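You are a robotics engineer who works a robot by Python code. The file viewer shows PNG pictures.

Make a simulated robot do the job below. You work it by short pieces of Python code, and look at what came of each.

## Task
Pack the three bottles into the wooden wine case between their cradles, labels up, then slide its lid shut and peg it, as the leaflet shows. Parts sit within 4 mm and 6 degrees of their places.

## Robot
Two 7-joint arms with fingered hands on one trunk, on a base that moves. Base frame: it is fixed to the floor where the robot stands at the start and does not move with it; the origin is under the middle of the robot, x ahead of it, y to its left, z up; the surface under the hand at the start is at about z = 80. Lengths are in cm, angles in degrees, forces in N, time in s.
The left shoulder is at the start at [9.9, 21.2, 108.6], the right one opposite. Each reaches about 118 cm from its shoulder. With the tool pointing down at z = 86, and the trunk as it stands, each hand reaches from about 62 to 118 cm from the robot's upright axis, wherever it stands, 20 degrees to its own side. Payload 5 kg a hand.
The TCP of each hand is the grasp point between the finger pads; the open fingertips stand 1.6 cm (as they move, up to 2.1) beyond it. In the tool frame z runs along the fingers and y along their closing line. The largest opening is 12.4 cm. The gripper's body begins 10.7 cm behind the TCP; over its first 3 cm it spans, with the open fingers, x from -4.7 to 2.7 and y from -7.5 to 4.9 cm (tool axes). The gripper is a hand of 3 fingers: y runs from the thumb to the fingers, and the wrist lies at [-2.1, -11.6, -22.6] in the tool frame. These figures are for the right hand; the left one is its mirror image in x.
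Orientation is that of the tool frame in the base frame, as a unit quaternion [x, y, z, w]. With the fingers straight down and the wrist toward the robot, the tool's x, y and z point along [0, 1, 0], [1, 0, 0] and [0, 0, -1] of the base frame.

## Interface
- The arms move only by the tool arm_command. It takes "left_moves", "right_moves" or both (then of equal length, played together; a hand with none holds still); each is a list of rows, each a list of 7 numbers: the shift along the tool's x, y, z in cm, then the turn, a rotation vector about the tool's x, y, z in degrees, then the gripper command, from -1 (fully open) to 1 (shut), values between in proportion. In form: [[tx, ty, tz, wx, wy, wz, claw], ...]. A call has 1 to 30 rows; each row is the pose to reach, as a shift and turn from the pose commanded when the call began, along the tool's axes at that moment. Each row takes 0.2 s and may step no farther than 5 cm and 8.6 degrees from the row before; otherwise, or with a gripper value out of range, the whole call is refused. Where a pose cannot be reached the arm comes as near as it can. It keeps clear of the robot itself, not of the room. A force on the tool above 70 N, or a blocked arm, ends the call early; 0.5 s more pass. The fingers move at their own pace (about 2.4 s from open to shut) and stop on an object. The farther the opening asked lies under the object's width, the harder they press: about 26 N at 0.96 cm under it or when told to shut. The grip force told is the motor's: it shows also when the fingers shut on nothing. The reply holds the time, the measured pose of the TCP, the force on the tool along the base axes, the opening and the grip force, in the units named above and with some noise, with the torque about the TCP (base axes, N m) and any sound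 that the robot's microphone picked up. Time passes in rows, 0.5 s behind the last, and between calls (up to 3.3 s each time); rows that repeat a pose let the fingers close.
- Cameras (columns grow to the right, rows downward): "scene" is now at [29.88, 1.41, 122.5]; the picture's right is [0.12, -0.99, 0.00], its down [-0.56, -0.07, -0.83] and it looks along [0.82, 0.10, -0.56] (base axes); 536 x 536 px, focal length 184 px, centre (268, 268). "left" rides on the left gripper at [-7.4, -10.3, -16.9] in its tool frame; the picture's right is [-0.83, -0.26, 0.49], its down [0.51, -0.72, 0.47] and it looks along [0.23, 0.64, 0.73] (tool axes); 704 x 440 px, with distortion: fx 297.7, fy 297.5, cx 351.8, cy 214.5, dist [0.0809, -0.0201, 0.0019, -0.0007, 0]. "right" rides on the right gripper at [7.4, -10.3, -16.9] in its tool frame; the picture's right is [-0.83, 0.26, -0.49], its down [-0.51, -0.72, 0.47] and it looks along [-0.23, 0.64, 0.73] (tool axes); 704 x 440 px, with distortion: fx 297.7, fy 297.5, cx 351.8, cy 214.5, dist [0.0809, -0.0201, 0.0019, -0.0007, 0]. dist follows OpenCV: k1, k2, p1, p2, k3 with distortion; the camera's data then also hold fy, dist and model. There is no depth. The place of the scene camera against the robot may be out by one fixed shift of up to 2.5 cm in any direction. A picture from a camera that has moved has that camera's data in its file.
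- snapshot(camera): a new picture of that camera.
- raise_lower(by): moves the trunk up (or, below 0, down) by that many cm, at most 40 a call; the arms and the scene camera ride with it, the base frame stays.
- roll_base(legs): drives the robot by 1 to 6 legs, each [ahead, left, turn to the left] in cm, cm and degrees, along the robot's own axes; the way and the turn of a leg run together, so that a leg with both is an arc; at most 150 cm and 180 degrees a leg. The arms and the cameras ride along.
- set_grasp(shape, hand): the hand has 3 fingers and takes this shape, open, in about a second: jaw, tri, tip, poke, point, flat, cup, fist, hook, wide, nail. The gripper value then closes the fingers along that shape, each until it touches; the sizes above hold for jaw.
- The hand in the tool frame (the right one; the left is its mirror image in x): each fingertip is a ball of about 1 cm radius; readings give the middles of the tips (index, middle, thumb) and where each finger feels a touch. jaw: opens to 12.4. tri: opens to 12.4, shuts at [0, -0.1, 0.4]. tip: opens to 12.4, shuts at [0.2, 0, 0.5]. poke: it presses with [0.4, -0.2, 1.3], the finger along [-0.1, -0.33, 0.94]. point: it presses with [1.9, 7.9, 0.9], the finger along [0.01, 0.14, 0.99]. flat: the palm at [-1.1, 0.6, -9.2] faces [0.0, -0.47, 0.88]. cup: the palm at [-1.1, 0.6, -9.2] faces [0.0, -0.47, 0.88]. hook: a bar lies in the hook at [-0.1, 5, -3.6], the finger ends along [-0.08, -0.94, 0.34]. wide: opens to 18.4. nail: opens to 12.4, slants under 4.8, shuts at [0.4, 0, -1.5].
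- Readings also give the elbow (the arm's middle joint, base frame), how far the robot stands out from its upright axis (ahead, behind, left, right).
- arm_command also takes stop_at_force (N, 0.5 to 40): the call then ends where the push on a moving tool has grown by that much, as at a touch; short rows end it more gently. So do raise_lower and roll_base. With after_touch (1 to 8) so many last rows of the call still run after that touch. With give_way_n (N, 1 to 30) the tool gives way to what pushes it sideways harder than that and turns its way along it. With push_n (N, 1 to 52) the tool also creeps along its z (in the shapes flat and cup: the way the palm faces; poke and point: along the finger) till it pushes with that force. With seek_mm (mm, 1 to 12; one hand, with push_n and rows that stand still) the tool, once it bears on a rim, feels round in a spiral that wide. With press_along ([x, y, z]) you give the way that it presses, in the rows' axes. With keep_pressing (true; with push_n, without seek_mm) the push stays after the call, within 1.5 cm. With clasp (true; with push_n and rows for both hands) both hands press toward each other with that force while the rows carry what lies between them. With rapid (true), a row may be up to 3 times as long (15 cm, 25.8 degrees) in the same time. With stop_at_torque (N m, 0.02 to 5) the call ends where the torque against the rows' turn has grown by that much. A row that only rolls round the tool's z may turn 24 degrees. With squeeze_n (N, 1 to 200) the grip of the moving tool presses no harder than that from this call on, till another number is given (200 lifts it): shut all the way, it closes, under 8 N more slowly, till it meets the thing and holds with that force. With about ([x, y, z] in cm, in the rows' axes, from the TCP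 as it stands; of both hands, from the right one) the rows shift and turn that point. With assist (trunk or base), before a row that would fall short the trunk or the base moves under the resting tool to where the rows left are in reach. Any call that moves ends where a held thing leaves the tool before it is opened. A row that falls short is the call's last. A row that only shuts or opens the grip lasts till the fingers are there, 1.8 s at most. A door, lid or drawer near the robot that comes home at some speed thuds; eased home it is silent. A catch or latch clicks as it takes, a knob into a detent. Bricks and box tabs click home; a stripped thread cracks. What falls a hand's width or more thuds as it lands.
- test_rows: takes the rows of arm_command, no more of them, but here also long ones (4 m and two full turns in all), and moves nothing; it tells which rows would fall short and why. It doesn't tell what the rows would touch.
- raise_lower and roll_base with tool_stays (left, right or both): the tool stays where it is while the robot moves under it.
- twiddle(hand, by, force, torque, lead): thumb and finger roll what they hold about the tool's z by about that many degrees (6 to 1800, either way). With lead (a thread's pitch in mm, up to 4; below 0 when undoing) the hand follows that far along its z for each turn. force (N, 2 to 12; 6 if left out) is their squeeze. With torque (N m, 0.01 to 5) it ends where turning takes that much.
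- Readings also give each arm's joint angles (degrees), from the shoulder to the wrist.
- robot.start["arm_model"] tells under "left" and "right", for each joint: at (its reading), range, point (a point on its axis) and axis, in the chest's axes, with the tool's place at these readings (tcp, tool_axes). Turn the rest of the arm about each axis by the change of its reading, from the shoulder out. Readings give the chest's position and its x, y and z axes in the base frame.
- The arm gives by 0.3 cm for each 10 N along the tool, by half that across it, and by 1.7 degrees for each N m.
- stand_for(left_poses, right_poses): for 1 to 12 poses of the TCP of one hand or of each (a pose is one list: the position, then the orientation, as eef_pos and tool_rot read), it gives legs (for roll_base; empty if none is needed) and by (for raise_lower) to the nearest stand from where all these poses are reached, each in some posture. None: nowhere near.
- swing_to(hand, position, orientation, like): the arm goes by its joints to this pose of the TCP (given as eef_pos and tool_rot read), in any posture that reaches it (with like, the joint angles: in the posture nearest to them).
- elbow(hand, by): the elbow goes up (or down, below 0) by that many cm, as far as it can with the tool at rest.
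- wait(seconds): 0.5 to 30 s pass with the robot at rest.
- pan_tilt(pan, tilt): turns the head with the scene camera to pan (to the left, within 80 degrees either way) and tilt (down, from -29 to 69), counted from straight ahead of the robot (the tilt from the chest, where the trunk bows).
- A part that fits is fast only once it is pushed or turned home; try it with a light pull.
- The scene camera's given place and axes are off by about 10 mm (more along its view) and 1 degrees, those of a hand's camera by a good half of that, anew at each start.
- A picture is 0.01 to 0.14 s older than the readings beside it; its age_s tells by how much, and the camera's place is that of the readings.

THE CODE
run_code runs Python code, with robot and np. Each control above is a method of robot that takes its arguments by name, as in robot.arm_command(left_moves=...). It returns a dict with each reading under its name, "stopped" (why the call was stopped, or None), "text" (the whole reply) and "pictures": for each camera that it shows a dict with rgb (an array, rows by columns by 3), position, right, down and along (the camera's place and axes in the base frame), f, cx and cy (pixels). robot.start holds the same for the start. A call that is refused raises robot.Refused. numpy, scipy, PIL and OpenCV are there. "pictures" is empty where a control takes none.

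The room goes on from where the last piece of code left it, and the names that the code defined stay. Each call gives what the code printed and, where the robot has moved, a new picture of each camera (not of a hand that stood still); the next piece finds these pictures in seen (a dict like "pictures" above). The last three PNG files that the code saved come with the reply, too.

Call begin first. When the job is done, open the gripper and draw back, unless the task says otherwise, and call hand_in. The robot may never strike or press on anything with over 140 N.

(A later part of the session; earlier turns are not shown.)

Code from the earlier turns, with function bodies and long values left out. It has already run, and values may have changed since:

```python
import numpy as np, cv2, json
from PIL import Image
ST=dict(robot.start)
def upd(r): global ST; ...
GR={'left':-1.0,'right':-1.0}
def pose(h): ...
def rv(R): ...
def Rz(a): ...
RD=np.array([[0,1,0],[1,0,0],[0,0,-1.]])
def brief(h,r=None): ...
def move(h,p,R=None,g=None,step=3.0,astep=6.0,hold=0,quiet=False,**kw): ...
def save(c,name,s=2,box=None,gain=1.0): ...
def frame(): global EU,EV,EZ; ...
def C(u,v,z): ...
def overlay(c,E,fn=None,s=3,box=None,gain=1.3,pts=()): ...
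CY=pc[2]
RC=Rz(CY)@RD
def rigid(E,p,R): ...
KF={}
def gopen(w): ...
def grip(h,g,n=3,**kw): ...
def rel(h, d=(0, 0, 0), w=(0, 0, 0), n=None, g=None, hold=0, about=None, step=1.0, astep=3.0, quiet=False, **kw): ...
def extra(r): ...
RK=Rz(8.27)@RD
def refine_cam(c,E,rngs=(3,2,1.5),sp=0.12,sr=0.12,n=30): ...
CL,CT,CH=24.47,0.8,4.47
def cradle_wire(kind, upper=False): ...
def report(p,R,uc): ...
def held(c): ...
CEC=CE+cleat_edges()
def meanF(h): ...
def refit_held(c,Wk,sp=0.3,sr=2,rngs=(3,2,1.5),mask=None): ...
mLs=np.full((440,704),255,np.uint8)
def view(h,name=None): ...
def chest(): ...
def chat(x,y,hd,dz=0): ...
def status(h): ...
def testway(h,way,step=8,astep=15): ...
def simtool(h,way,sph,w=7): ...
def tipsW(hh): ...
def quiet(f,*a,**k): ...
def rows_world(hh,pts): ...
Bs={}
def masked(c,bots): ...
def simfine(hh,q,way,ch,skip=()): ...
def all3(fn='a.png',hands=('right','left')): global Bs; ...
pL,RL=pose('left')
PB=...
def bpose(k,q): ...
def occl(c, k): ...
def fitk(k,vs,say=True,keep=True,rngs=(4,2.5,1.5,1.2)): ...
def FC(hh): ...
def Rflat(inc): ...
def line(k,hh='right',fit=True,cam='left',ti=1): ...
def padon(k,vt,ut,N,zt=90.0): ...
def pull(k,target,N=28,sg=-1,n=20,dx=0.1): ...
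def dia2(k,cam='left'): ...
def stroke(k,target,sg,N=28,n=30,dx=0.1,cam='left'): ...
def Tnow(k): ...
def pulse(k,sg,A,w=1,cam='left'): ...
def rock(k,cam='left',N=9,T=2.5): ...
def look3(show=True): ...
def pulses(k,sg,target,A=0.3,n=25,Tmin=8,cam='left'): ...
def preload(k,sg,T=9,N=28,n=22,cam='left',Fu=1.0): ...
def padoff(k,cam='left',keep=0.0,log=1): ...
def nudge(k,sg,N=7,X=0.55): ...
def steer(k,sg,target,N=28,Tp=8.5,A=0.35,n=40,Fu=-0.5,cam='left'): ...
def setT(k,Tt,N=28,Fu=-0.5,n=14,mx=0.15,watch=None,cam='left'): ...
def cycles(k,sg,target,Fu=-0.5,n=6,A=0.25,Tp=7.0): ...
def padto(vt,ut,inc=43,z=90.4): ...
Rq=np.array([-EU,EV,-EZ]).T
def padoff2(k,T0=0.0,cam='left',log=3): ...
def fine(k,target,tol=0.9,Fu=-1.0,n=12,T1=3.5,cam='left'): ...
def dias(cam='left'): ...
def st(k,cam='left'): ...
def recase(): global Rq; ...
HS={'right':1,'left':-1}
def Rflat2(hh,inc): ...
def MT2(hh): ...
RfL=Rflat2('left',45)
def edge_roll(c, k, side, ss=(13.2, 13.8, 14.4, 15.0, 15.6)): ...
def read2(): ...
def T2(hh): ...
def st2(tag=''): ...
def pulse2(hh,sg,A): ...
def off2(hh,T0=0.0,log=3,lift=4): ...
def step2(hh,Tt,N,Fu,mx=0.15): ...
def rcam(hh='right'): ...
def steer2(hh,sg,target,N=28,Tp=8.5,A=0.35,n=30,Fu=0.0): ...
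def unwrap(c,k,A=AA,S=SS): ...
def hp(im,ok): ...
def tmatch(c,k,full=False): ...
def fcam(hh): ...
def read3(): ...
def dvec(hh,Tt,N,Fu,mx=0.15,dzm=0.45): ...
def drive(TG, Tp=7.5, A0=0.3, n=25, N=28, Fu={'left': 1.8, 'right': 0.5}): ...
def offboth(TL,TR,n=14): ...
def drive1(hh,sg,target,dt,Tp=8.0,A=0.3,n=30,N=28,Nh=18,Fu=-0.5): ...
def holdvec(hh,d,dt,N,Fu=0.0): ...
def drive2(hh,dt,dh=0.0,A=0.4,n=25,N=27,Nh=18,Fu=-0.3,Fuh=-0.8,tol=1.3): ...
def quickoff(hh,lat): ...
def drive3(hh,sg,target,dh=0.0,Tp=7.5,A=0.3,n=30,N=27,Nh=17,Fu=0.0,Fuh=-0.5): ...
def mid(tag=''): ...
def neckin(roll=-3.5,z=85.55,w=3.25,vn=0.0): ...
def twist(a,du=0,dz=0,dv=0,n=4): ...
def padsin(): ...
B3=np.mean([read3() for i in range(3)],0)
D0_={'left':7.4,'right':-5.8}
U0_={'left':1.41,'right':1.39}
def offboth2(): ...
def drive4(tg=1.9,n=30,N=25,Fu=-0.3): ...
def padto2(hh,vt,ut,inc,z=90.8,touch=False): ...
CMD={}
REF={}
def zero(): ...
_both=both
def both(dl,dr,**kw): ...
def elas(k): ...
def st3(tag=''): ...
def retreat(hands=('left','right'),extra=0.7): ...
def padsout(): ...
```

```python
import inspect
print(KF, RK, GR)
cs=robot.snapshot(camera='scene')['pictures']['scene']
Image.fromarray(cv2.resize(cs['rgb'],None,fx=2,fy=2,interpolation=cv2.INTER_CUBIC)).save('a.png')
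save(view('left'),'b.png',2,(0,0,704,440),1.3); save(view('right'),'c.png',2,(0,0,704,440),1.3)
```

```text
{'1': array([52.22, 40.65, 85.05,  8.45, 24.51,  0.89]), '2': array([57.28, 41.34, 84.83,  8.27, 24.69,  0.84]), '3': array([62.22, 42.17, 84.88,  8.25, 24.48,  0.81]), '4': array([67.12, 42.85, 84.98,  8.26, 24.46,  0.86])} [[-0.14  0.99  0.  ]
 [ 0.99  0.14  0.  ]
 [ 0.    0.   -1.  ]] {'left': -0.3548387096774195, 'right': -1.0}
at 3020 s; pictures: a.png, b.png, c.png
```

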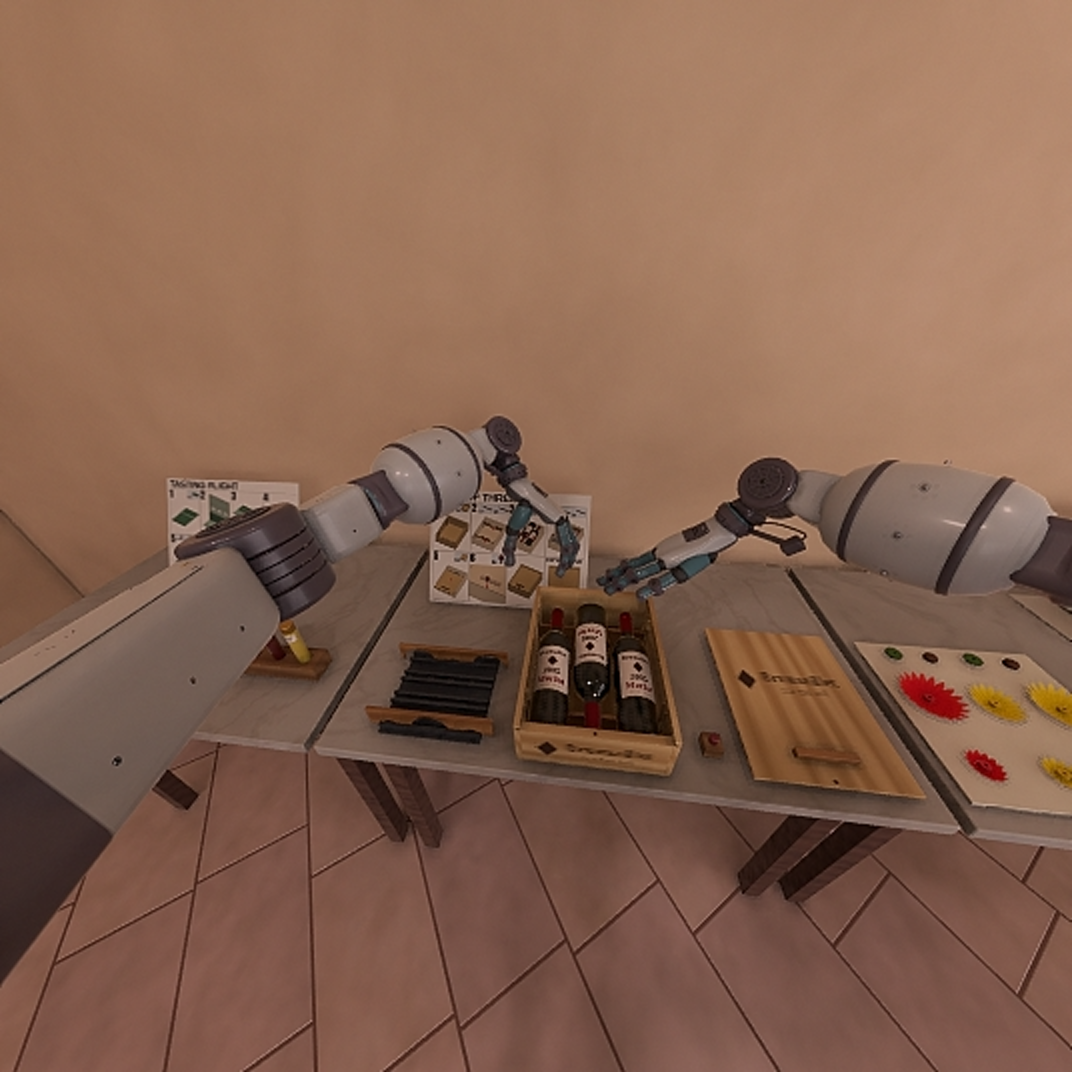

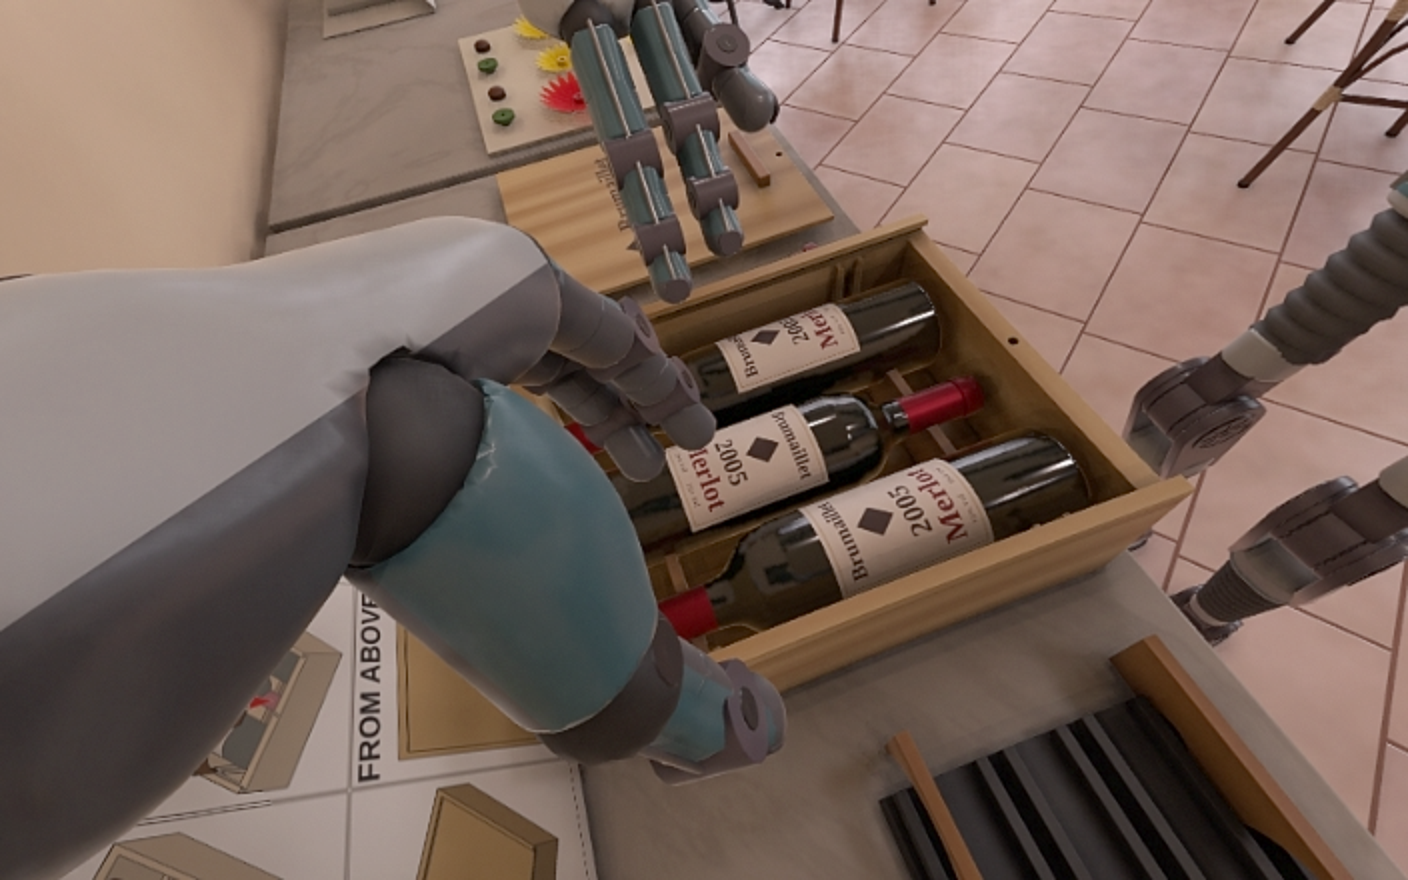

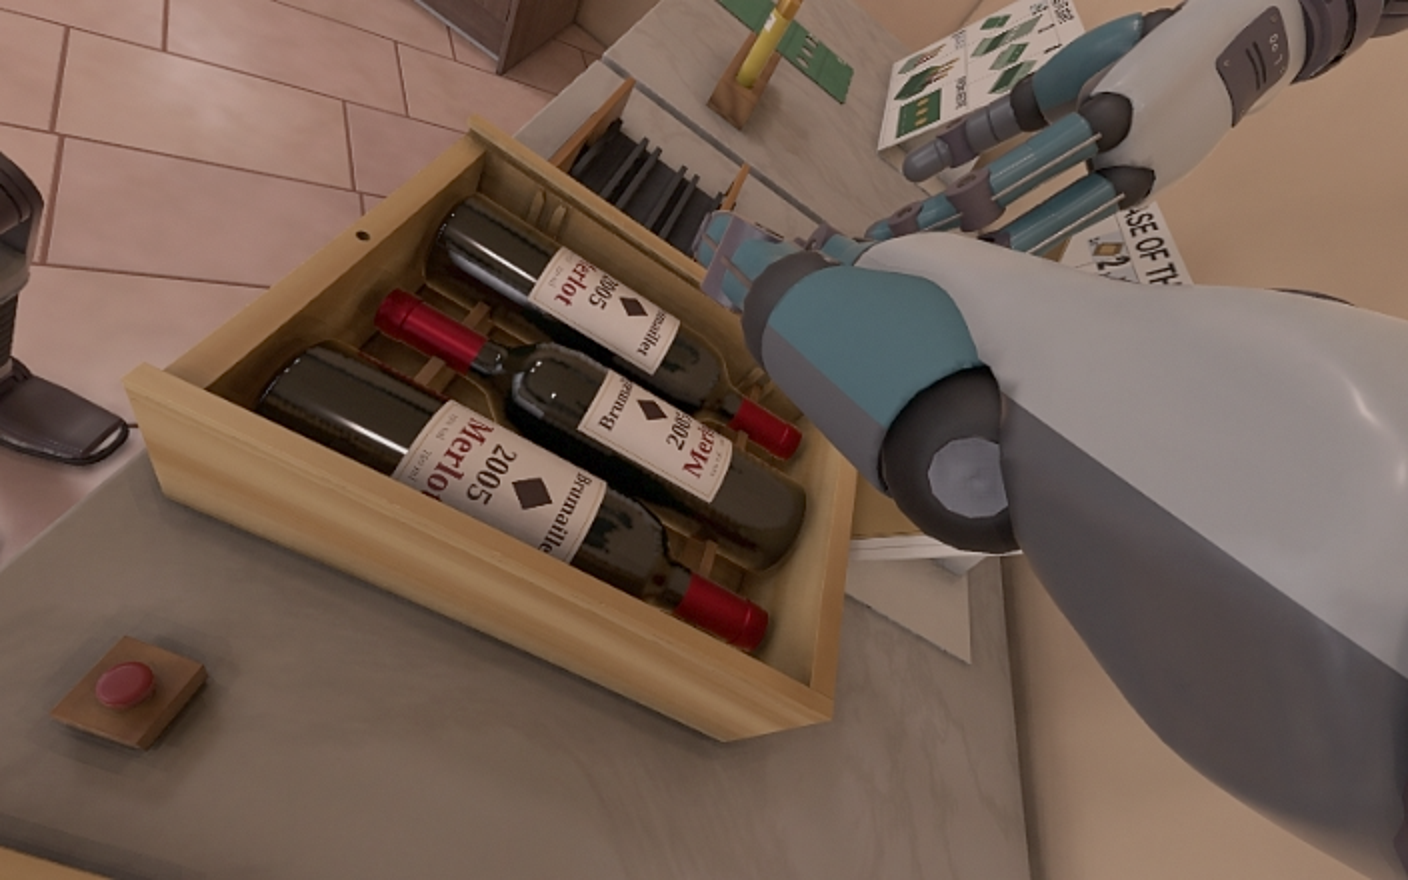

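```python
k1,k4=KF['1'],KF['4']
way=[(C(18,22,106),RC),(k4[:3]+[0,0,14],RK),(k4[:3]+[0,0,-1],RK),(k4[:3]+[0,0,14],RK),(C(5.93,0,98),RC),(C(5.93,0,88.5),RC),(C(5.93,0,99),RC),(k1[:3]+5.3*EV+[0,0,14],RK),(k1[:3]+5.3*EV+[0,0,-1],RK),(k1[:3]+5.3*EV+[0,0,14],RK),(C(26.8,5.3,99),RC),(C(26.8,5.3,88.8),RC)]
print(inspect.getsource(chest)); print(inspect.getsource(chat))
q=simfine('left',np.array(ST['left_joint angles']),way,chest())
testway('left',way)
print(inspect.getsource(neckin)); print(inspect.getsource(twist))
```

```text
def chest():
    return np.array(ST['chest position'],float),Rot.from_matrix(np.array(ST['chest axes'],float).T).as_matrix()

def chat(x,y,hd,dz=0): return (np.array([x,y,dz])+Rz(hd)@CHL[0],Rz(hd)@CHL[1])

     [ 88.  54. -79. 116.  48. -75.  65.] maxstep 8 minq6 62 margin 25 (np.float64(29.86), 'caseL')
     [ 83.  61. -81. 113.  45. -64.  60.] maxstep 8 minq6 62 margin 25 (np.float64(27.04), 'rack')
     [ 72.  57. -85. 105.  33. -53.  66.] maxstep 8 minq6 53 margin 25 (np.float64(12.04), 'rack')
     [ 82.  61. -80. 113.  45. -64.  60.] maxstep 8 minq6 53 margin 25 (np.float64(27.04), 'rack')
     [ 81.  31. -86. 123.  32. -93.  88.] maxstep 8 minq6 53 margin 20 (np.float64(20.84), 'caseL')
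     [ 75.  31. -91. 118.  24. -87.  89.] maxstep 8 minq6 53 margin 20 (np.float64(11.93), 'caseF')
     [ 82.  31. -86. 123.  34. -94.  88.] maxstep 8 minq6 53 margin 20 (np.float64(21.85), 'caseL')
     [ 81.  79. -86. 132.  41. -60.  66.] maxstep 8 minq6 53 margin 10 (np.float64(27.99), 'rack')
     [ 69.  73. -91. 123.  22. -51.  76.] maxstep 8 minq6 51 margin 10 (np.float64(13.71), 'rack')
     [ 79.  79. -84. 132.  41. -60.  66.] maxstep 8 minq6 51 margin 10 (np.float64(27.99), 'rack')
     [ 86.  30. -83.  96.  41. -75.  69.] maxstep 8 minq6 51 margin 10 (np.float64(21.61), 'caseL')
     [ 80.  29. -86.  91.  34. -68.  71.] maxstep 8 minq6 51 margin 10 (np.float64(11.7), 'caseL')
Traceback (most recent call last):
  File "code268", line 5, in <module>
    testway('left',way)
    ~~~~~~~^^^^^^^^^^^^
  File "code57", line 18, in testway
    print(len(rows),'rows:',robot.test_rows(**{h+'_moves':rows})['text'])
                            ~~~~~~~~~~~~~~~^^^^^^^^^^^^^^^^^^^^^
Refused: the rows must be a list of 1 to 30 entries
at 3020 s; pictures: none, as the robot has not moved
```

```python
testway('left',way,step=15,astep=30)
testway('right',[(C(16,-22,106),Rq)])
```

```text
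21 rows: every row is in reach
left fingertips at the last pose, as now bent (base frame): [[85.0, 19.1, 88.3], [84.7, 21.6, 88.4], [74.6, 18.8, 88.4]]
2 rows: every row is in reach
right fingertips at the last pose, as now bent (base frame): [[69.7, 2.4, 109.1], [72.6, 4.0, 108.5], [67.0, -3.1, 111.9]]
at 3020 s; pictures: scene
```

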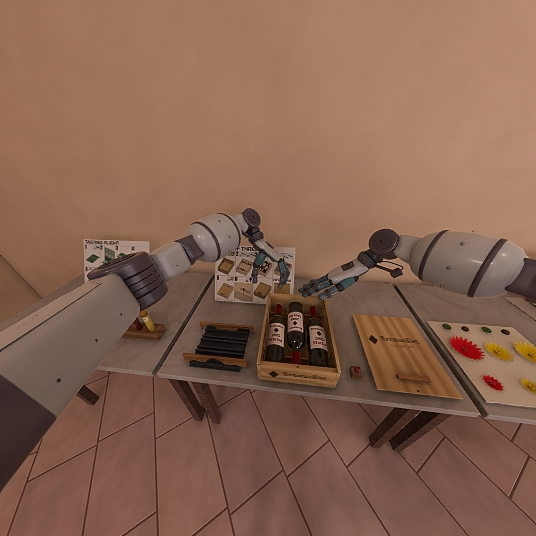

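```python
testway('right',[(C(14,-26,101),Rq)])
move('right',C(14,-26,101),Rq)
upd(robot.set_grasp(shape='fist',hand='right')); GR['right']=-1
print(simtool('left',way[:2],[]))
move('left',C(18,22,106),RC,g=gopen(1.8))
r=move('left',k4[:3]+[0,0,12],RK,hold=3); status('left'); status('right')
c=view('left','Lg0')
W4=cradle_wire('LSL',True); W1=cradle_wire('SLS',True)
_=overlay(c,rigid(W4,k4[:3],Rz(k4[3]))+rigid(W1,k1[:3],Rz(k1[3])),'a.png',3,(200,40,704,440),1.5)
```

```text
2 rows: every row is in reach
right fingertips at the last pose, as now bent (base frame): [[68.4, -1.9, 104.1], [71.3, -0.2, 103.5], [65.7, -7.4, 106.9]]
right t 3022.5 p [ 71.71 -13.33 101.15] F [0.7, -0.3, 0.6] T [-0.01, 0.05, 0.06] open 11.89 gf 0.0 stop: None
   err [-0.17  0.11  0.15] [ 0.03 -0.34  0.22]
tool path clearance (np.float64(11.03), 'caseL', 9, np.float64(0.18))
11.03
left t 3027.9 p [ 68.64  34.81 105.96] F [0.8, 0.7, 0.4] T [0.03, 0.01, 0.01] open 1.65 gf 0.1 stop: None
   err [-0.    0.19 -0.04] [ 0.27 -0.39 -0.17]
left t 3029.5 p [67.05 42.8  96.92] F [-0.3, 0.2, 0.4] T [0.03, 0.03, 0.01] open 1.65 gf 0.1 stop: None
   err [-0.07 -0.05 -0.06] [0.07 0.09 0.24]
left q [81.5, 60.7, -82.5, 112.3, 43.5, -62.3, 61.1] elbow [20.83, 70.0, 125.28] arm clr (np.float64(24.99), 'rack', 8)
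right q [92.9, 61.7, -89.4, 94.0, 118.4, -63.7, -67.8] elbow [40.41, -50.8, 130.55] arm clr (np.float64(30.08), 'caseR', 8)
at 3030 s; pictures: scene, right, left, a.png
```

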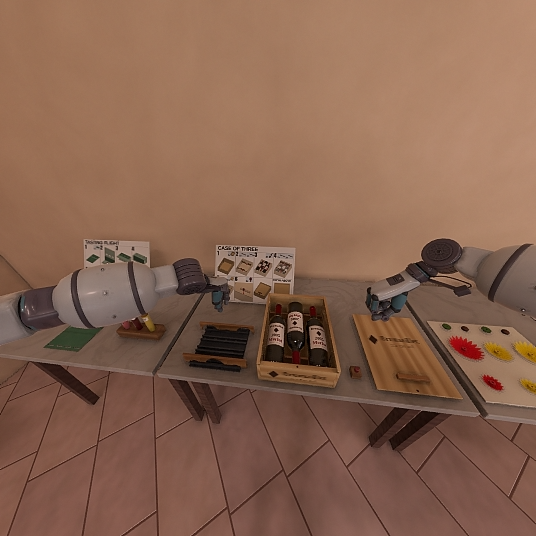

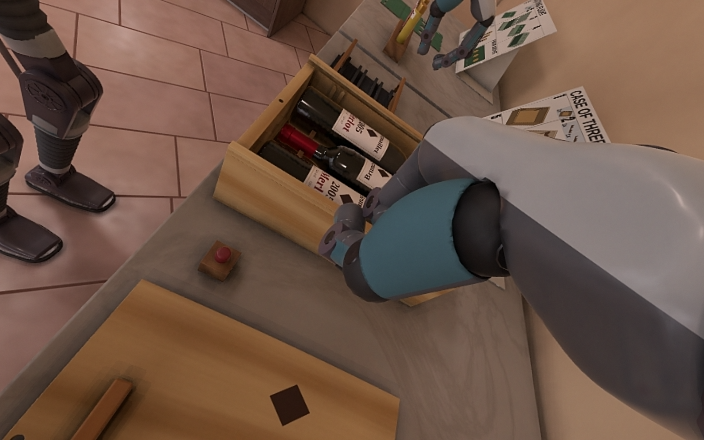

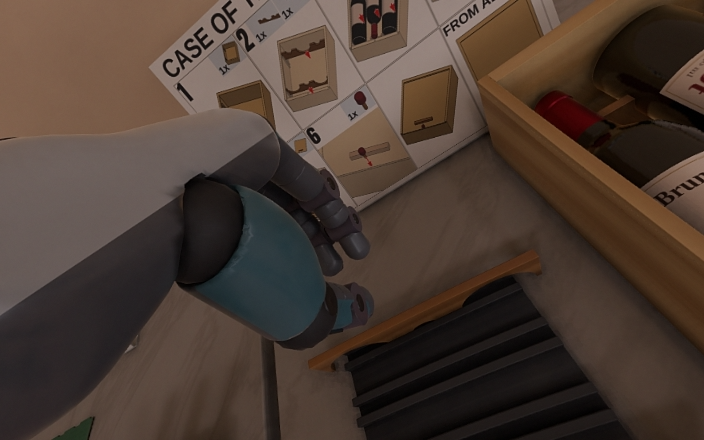

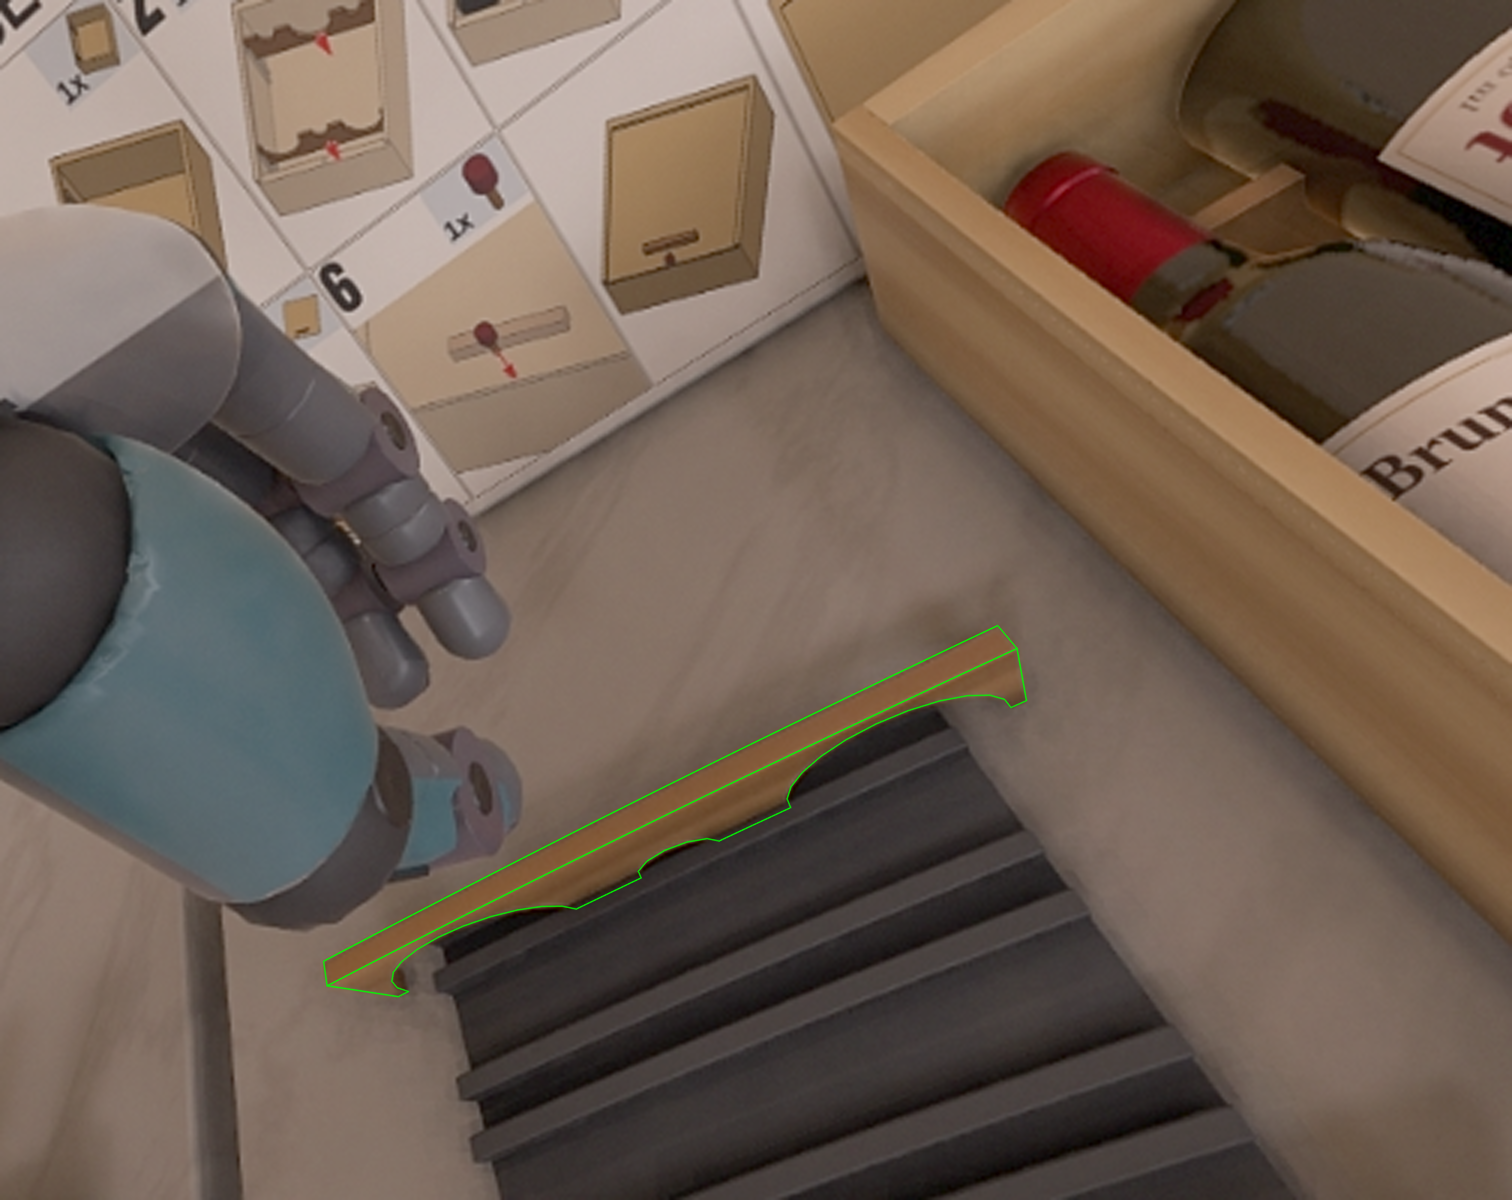

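```python
r=move('left',k4[:3]+[0,0,3.0],RK,hold=2)
r=move('left',k4[:3]+[0,0,-0.75],RK,step=0.5,hold=2,stop_at_force=3); extra(r)
if not r['stopped']:
    r=grip('left',1,4,squeeze_n=15); brief('left',r); extra(r)
    pg,Rg=pose('left'); HELD=dict(p=Rg.T@(k4[:3]-pg),R=Rg.T@Rz(k4[3])); print(HELD['p'])
    c=view('left','Lg1'); _=overlay(c,rigid(W4,*held(c)),'a.png',3,(200,40,704,440),1.8)
```

```text
left t 3030.8 p [67.06 42.79 88.09] F [-0.2, -0.4, -0.1] T [0.0, -0.01, 0.01] open 1.65 gf 0.1 stop: None
   err [-0.06 -0.06  0.11] [-0.35  0.3  -0.16]
left t 3032.9 p [67.09 42.93 84.37] F [-0.8, -1.1, -0.3] T [-0.01, -0.02, 0.02] open 1.65 gf 0.1 stop: None
   err [-0.03  0.08  0.14] [ 0.32  0.02 -0.32]
  | left_mean force: [-0.25, -0.29, -0.46]
  | left_fingertips: [[-1.22, 1.8, 0.56], [1.3, 1.84, 0.55], [0.0, -2.01, 0.4]]
  | right_mean force: [-0.24, -0.16, 0.06]
  | right_fingertips: [[0.79, -0.65, -6.91], [-1.36, -0.7, -6.87], [2.67, 2.04, -2.24]]
left t 3034.4 p [67.08 42.95 84.35] F [1.2, -0.3, -0.3] T [0.01, -0.02, -0.02] open 0.43 gf 14.9 stop: None
  | left_mean force: [0.28, -0.05, 0.11]
  | left_fingertips: [[-1.15, 1.04, 0.48], [1.22, 1.06, 0.48], [-0.03, -1.18, 0.2]]
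  | left_touch: [[-1.19, 0.43, 0.46], [1.16, 0.42, 0.5], [0.08, -0.35, 0.24]]
  | right_mean force: [0.1, 0.12, -0.02]
  | right_fingertips: [[0.79, -0.65, -6.91], [-1.36, -0.7, -6.87], [2.67, 2.04, -2.24]]
[-0.1   0.03 -0.64]
at 3034 s; pictures: scene, left, a.png
```

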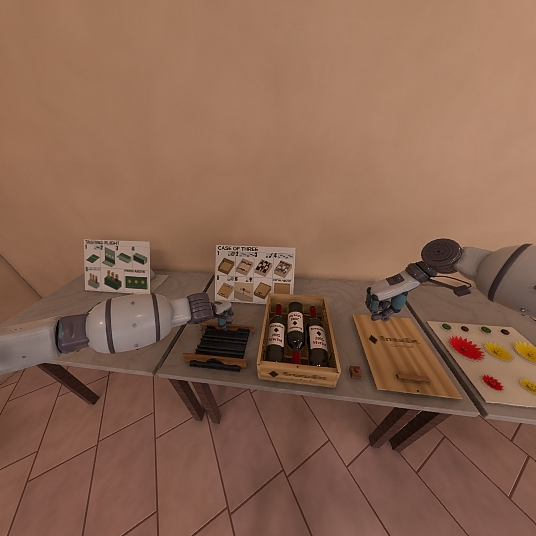

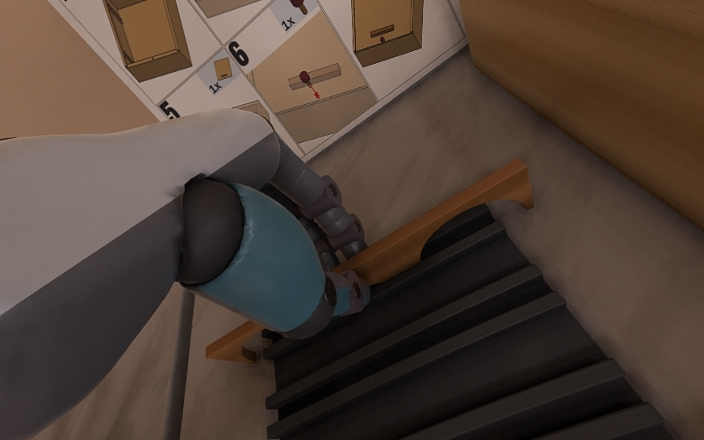

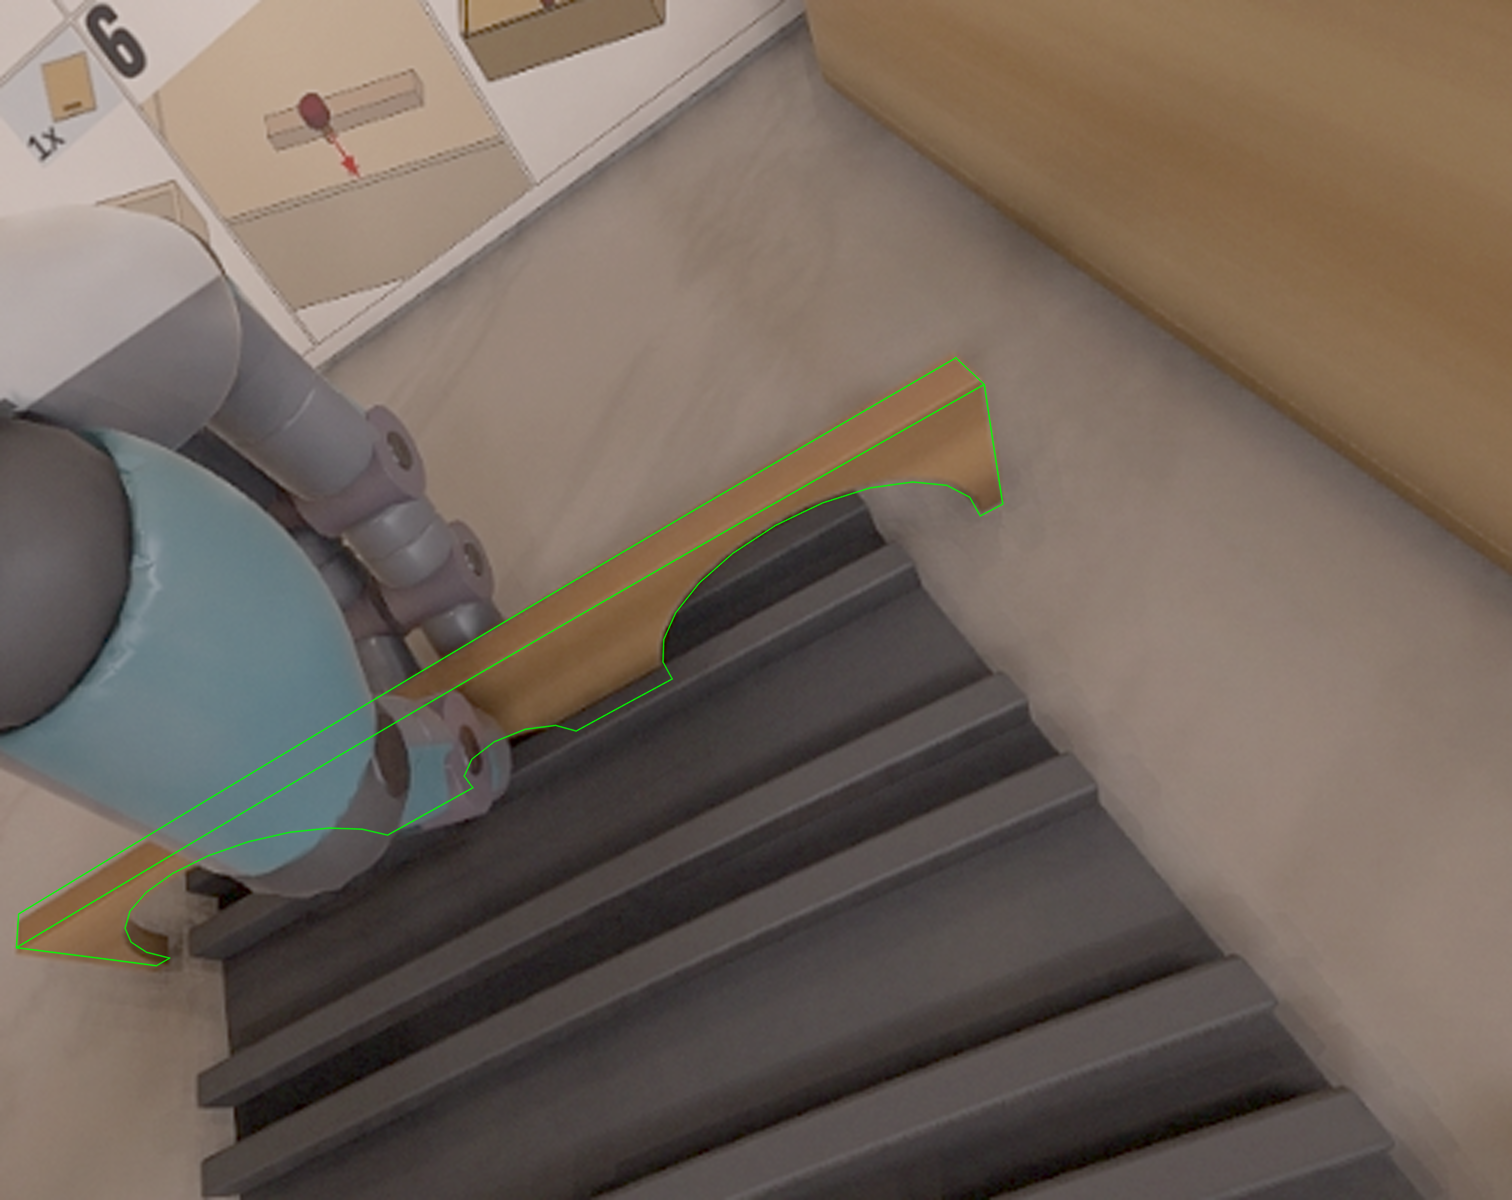

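```python
r=rel('left',[0,0,2.5],step=0.5,stop_at_force=5)
if not r['stopped']:
    r=rel('left',[0,0,13],step=2); extra(r)
    move('left',C(5.93,0,100.5),RC,step=2)
    r=move('left',C(5.93,0,96.5),RC,step=1.5,hold=3); extra(r); status('left')
    move('right',C(14,-20,100),Rq,hold=2)
    cl=view('left','Lg2'); cr=view('right','Rg2')
    cl2=refine_cam(masked(cl,Bs.values()),CEC); 
    Wk=W4; H2=refit_held(cl2,Wk,mask=mLs,sp=0.3,sr=4,rngs=(6,4,2,1.5)); print(H2['p'],rv(H2['R']@RD.T)); HELD0=HELD; HELD=H2
    pk,Rk=held(cl2); report(pk,Rk,5.93)
    overlay(cl2,rigid(Wk,pk,Rk),'a.png',3,(150,100,704,440),1.6); _=overlay(cr,rigid(Wk,pk,Rk),'b.png',4,(100,0,480,260),1.5)
```

```text
left t 3035.8 p [67.21 42.92 86.67] F [-0.6, -0.9, 0.1] T [-0.01, 0.01, -0.02] open 0.37 gf 14.9 stop: None
left t 3037.8 p [67.2  42.82 99.8 ] F [-0.7, -0.5, -0.2] T [0.02, 0.01, 0.0] open 0.37 gf 14.7 stop: None
  | left_fingertips: [[-1.15, 1.04, 0.48], [1.22, 1.06, 0.48], [-0.03, -1.18, 0.2]]
  | left_touch: [[-1.2, 0.39, 0.39], [1.24, 0.42, 0.53], [0.07, -0.39, 0.34]]
  | right_fingertips: [[0.79, -0.65, -6.91], [-1.36, -0.7, -6.87], [2.67, 2.04, -2.24]]
left t 3041.8 p [ 59.97  11.14 100.63] F [-0.5, -0.8, -0.8] T [-0.01, -0.01, 0.02] open 0.46 gf 15.1 stop: None
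   err [-0.03  0.08  0.13] [-0.06 -0.25 -0.01]
left t 3043.0 p [60.01 11.03 96.36] F [0.5, 0.8, -0.4] T [-0.01, 0.03, -0.03] open 0.46 gf 15.0 stop: None
   err [ 0.01 -0.03 -0.14] [-0.15 -0.17  0.47]
  | left_mean force: [0.0, 0.16, -0.61]
  | left_fingertips: [[-1.15, 1.04, 0.48], [1.22, 1.06, 0.48], [-0.03, -1.18, 0.2]]
  | left_touch: [[-1.2, 0.33, 0.33], [1.24, 0.41, 0.48], [0.04, -0.46, 0.23]]
  | right_mean force: [0.29, -0.07, 0.38]
  | right_fingertips: [[0.79, -0.65, -6.91], [-1.36, -0.7, -6.87], [2.67, 2.04, -2.24]]
left q [80.2, 31.1, -87.2, 122.2, 31.0, -92.1, 88.6] elbow [38.06, 54.46, 118.29] arm clr (np.float64(19.71), 'caseL', 5)
right t 3045.0 p [71.03 -7.45 99.98] F [-0.4, -0.1, 0.8] T [0.05, -0.01, -0.02] open 0.0 gf 0.0 stop: None
   err [ 0.05  0.06 -0.02] [-0.02  0.23  0.22]
cam refine [ 0.18  0.03  0.05  0.06 -0.03 -0.1 ] 275 med 0.2
held refit [-0.08  0.04  0.11 -1.03  2.02  0.59] 103 0.22
[-0.05 -0.04 -0.75] [ 2.17 -1.02 -0.91]
centre [ 6.15 -0.09 97.16] rot(case axes) [-1.13  2.01  1.23]
  Lbot [-0.2  12.05 92.45]
  Rbot [  0.33 -12.41  92.93]
at 3045 s; pictures: scene, right, left, a.png, b.png
```

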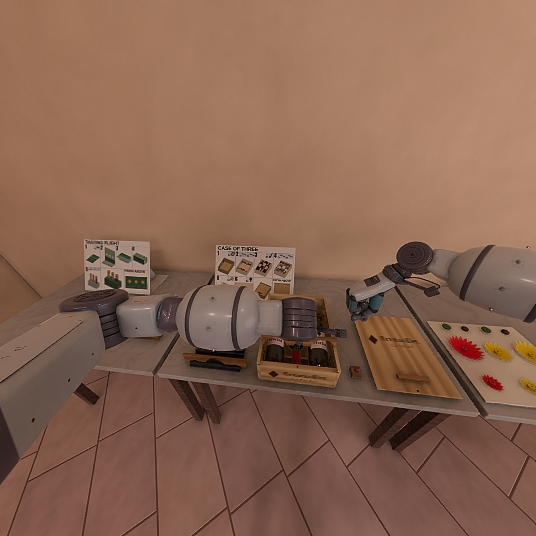

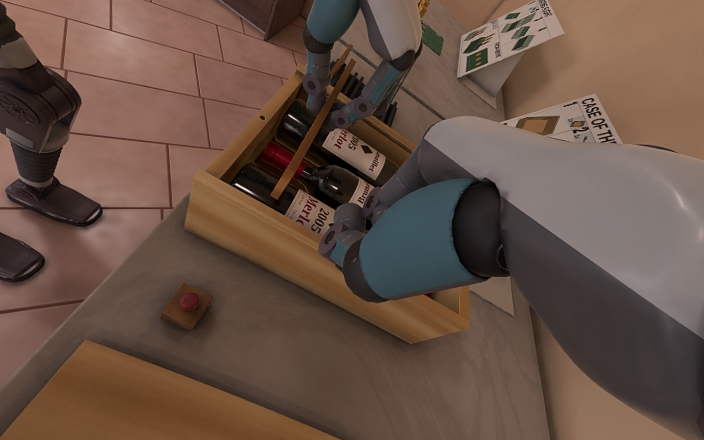

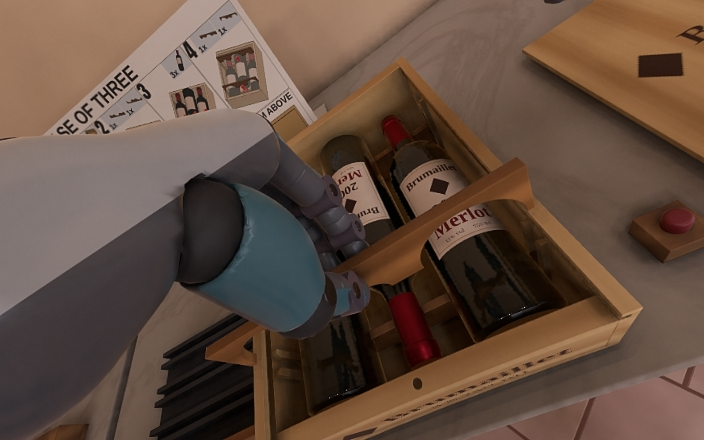

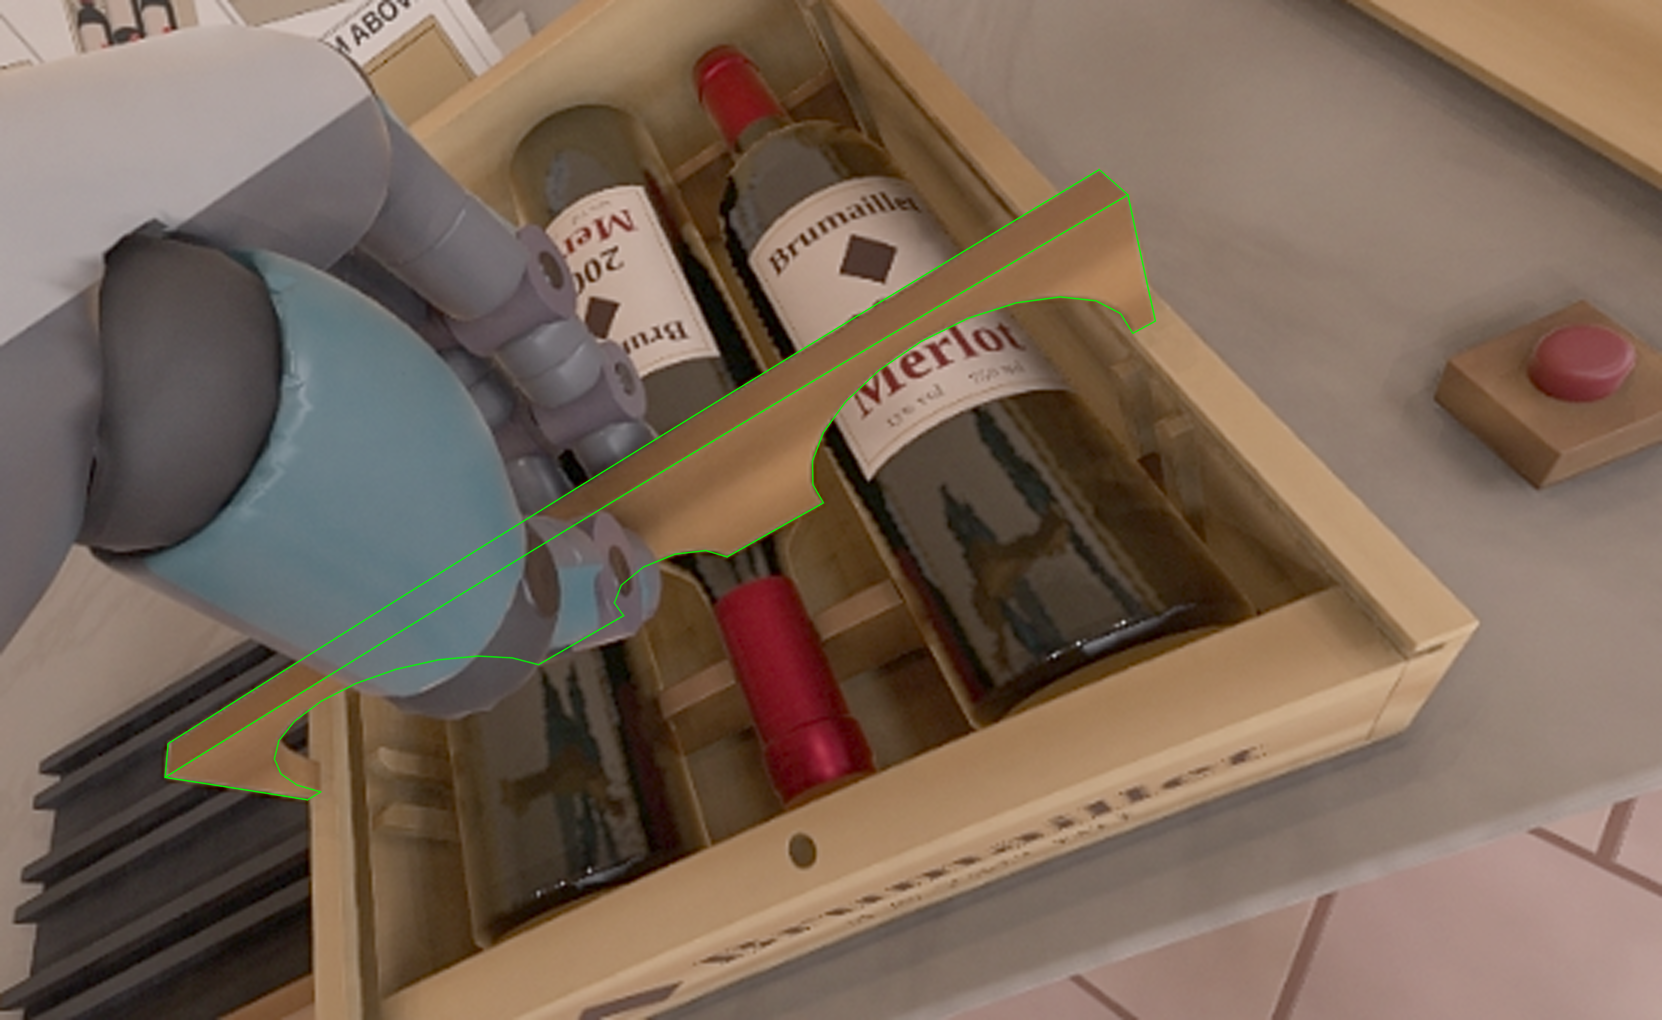

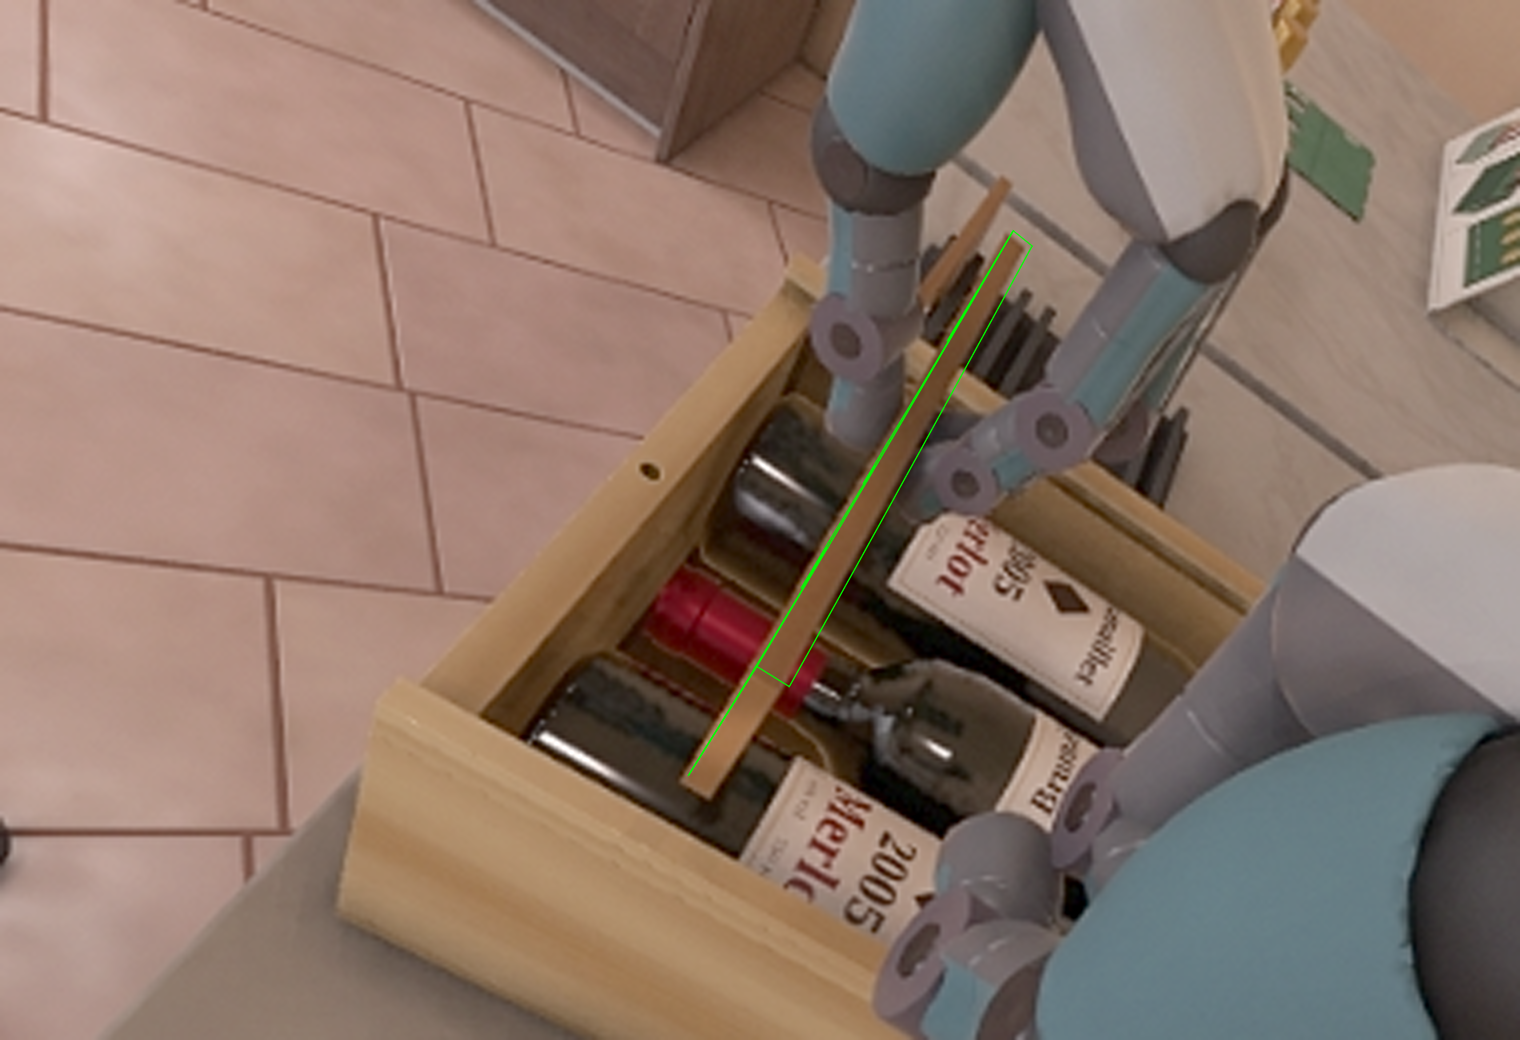

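```python
print(PB)
def camL(): return quiet(refine_cam,masked(view('left'),Bs.values()),CEC)
def servo2(pt,Rt,n=2,tol=(0.05,0.2),refit=False):
    global HELD
    for i in range(n+1):
        c=camL()
        if refit: HELD=quiet(refit_held,c,Wk,mask=mLs,sp=0.1,sr=1,rngs=(2,1.5))
        p,R=held(c); d=pt-p; w=rv(Rt@R.T)
        print(' off',Rz(CY).T@-d,Rz(CY).T@-w)
        if i==n or (np.abs(d[:2]).max()<tol[0] and abs(d[2])<0.15 and np.abs(w).max()<tol[1]): break
        r=rel('left',d,w,about=p+(pose('left')[0]-c['tp']),hold=2,step=0.7,astep=1.5,quiet=True)
        if r['stopped']: break
    return c
def insert2(uc,zs,vc=0.0,F=3,step=0.25):
    for zb in zs:
        c=camL(); p,R=held(c); pt=C(uc,vc,zb+CH); d=pt-p; w=rv(Rz(CY)@R.T)
        print('before: off',Rz(CY).T@-d,Rz(CY).T@-w)
        dl=d*[1,1,0]
        if np.abs(dl).max()>0.05 or np.abs(w).max()>0.3:
            rel('left',dl*0.8,w*0.8,about=p+(pose('left')[0]-c['tp']),hold=1,quiet=True)
        r=rel('left',d*[0,0,1],step=step,hold=3,stop_at_force=F)
        if r['stopped']: upd(robot.wait(seconds=0.5))
        print('   F',FC('left'))
        if r['stopped']: break
    c=camL(); p,R=held(c); report(p,R,uc); return c,r
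c=servo2(C(5.93,0.02,91.5+CH),Rz(CY),3,refit=True)
c,r=insert2(5.93,[90.4,88.9],0.02)
_=overlay(c,rigid(Wk,*held(c)),'a.png',3,(150,100,704,440),1.6)
```

```text
{'3': array([ 1.29,  8.13,  7.89,  1.02, 84.98]), '2': array([31.49,  0.23,  0.08,  8.14, 85.01]), '1': array([ 1.48, -8.14, -7.9 , -9.43, 84.94])}
 off [ 0.21 -0.11  1.19] [-1.13  2.02  1.22]
 off [0.01 0.04 0.04] [ 0.06  0.37 -0.05]
 off [0.02 0.02 0.04] [ 0.01  0.4  -0.1 ]
 off [-0.03  0.03 -0.08] [ 0.06 -0.03 -0.09]
before: off [-0.03  0.03  1.02] [ 0.06 -0.03 -0.09]
left t 3049.1 p [59.79 11.02 94.12] F [0.5, -0.7, -0.1] T [0.02, 0.01, -0.01] open 0.46 gf 15.3 stop: None
   F [ 0.17 -0.23 -0.29]
before: off [-0.05 -0.05  1.56] [ 0.11 -0.02 -0.11]
left t 3052.0 p [59.91 11.17 92.56] F [0.4, 0.4, 0.4] T [0.01, 0.03, 0.03] open 0.46 gf 15.3 stop: None
   F [ 0.09 -0.03 -0.21]
centre [ 5.93  0.04 93.37] rot(case axes) [ 0.02  0.01 -0.11]
  Lbot [ 0.02 12.28 88.9 ]
  Rbot [ -0.03 -12.19  88.89]
at 3052 s; pictures: scene, left, a.png
```

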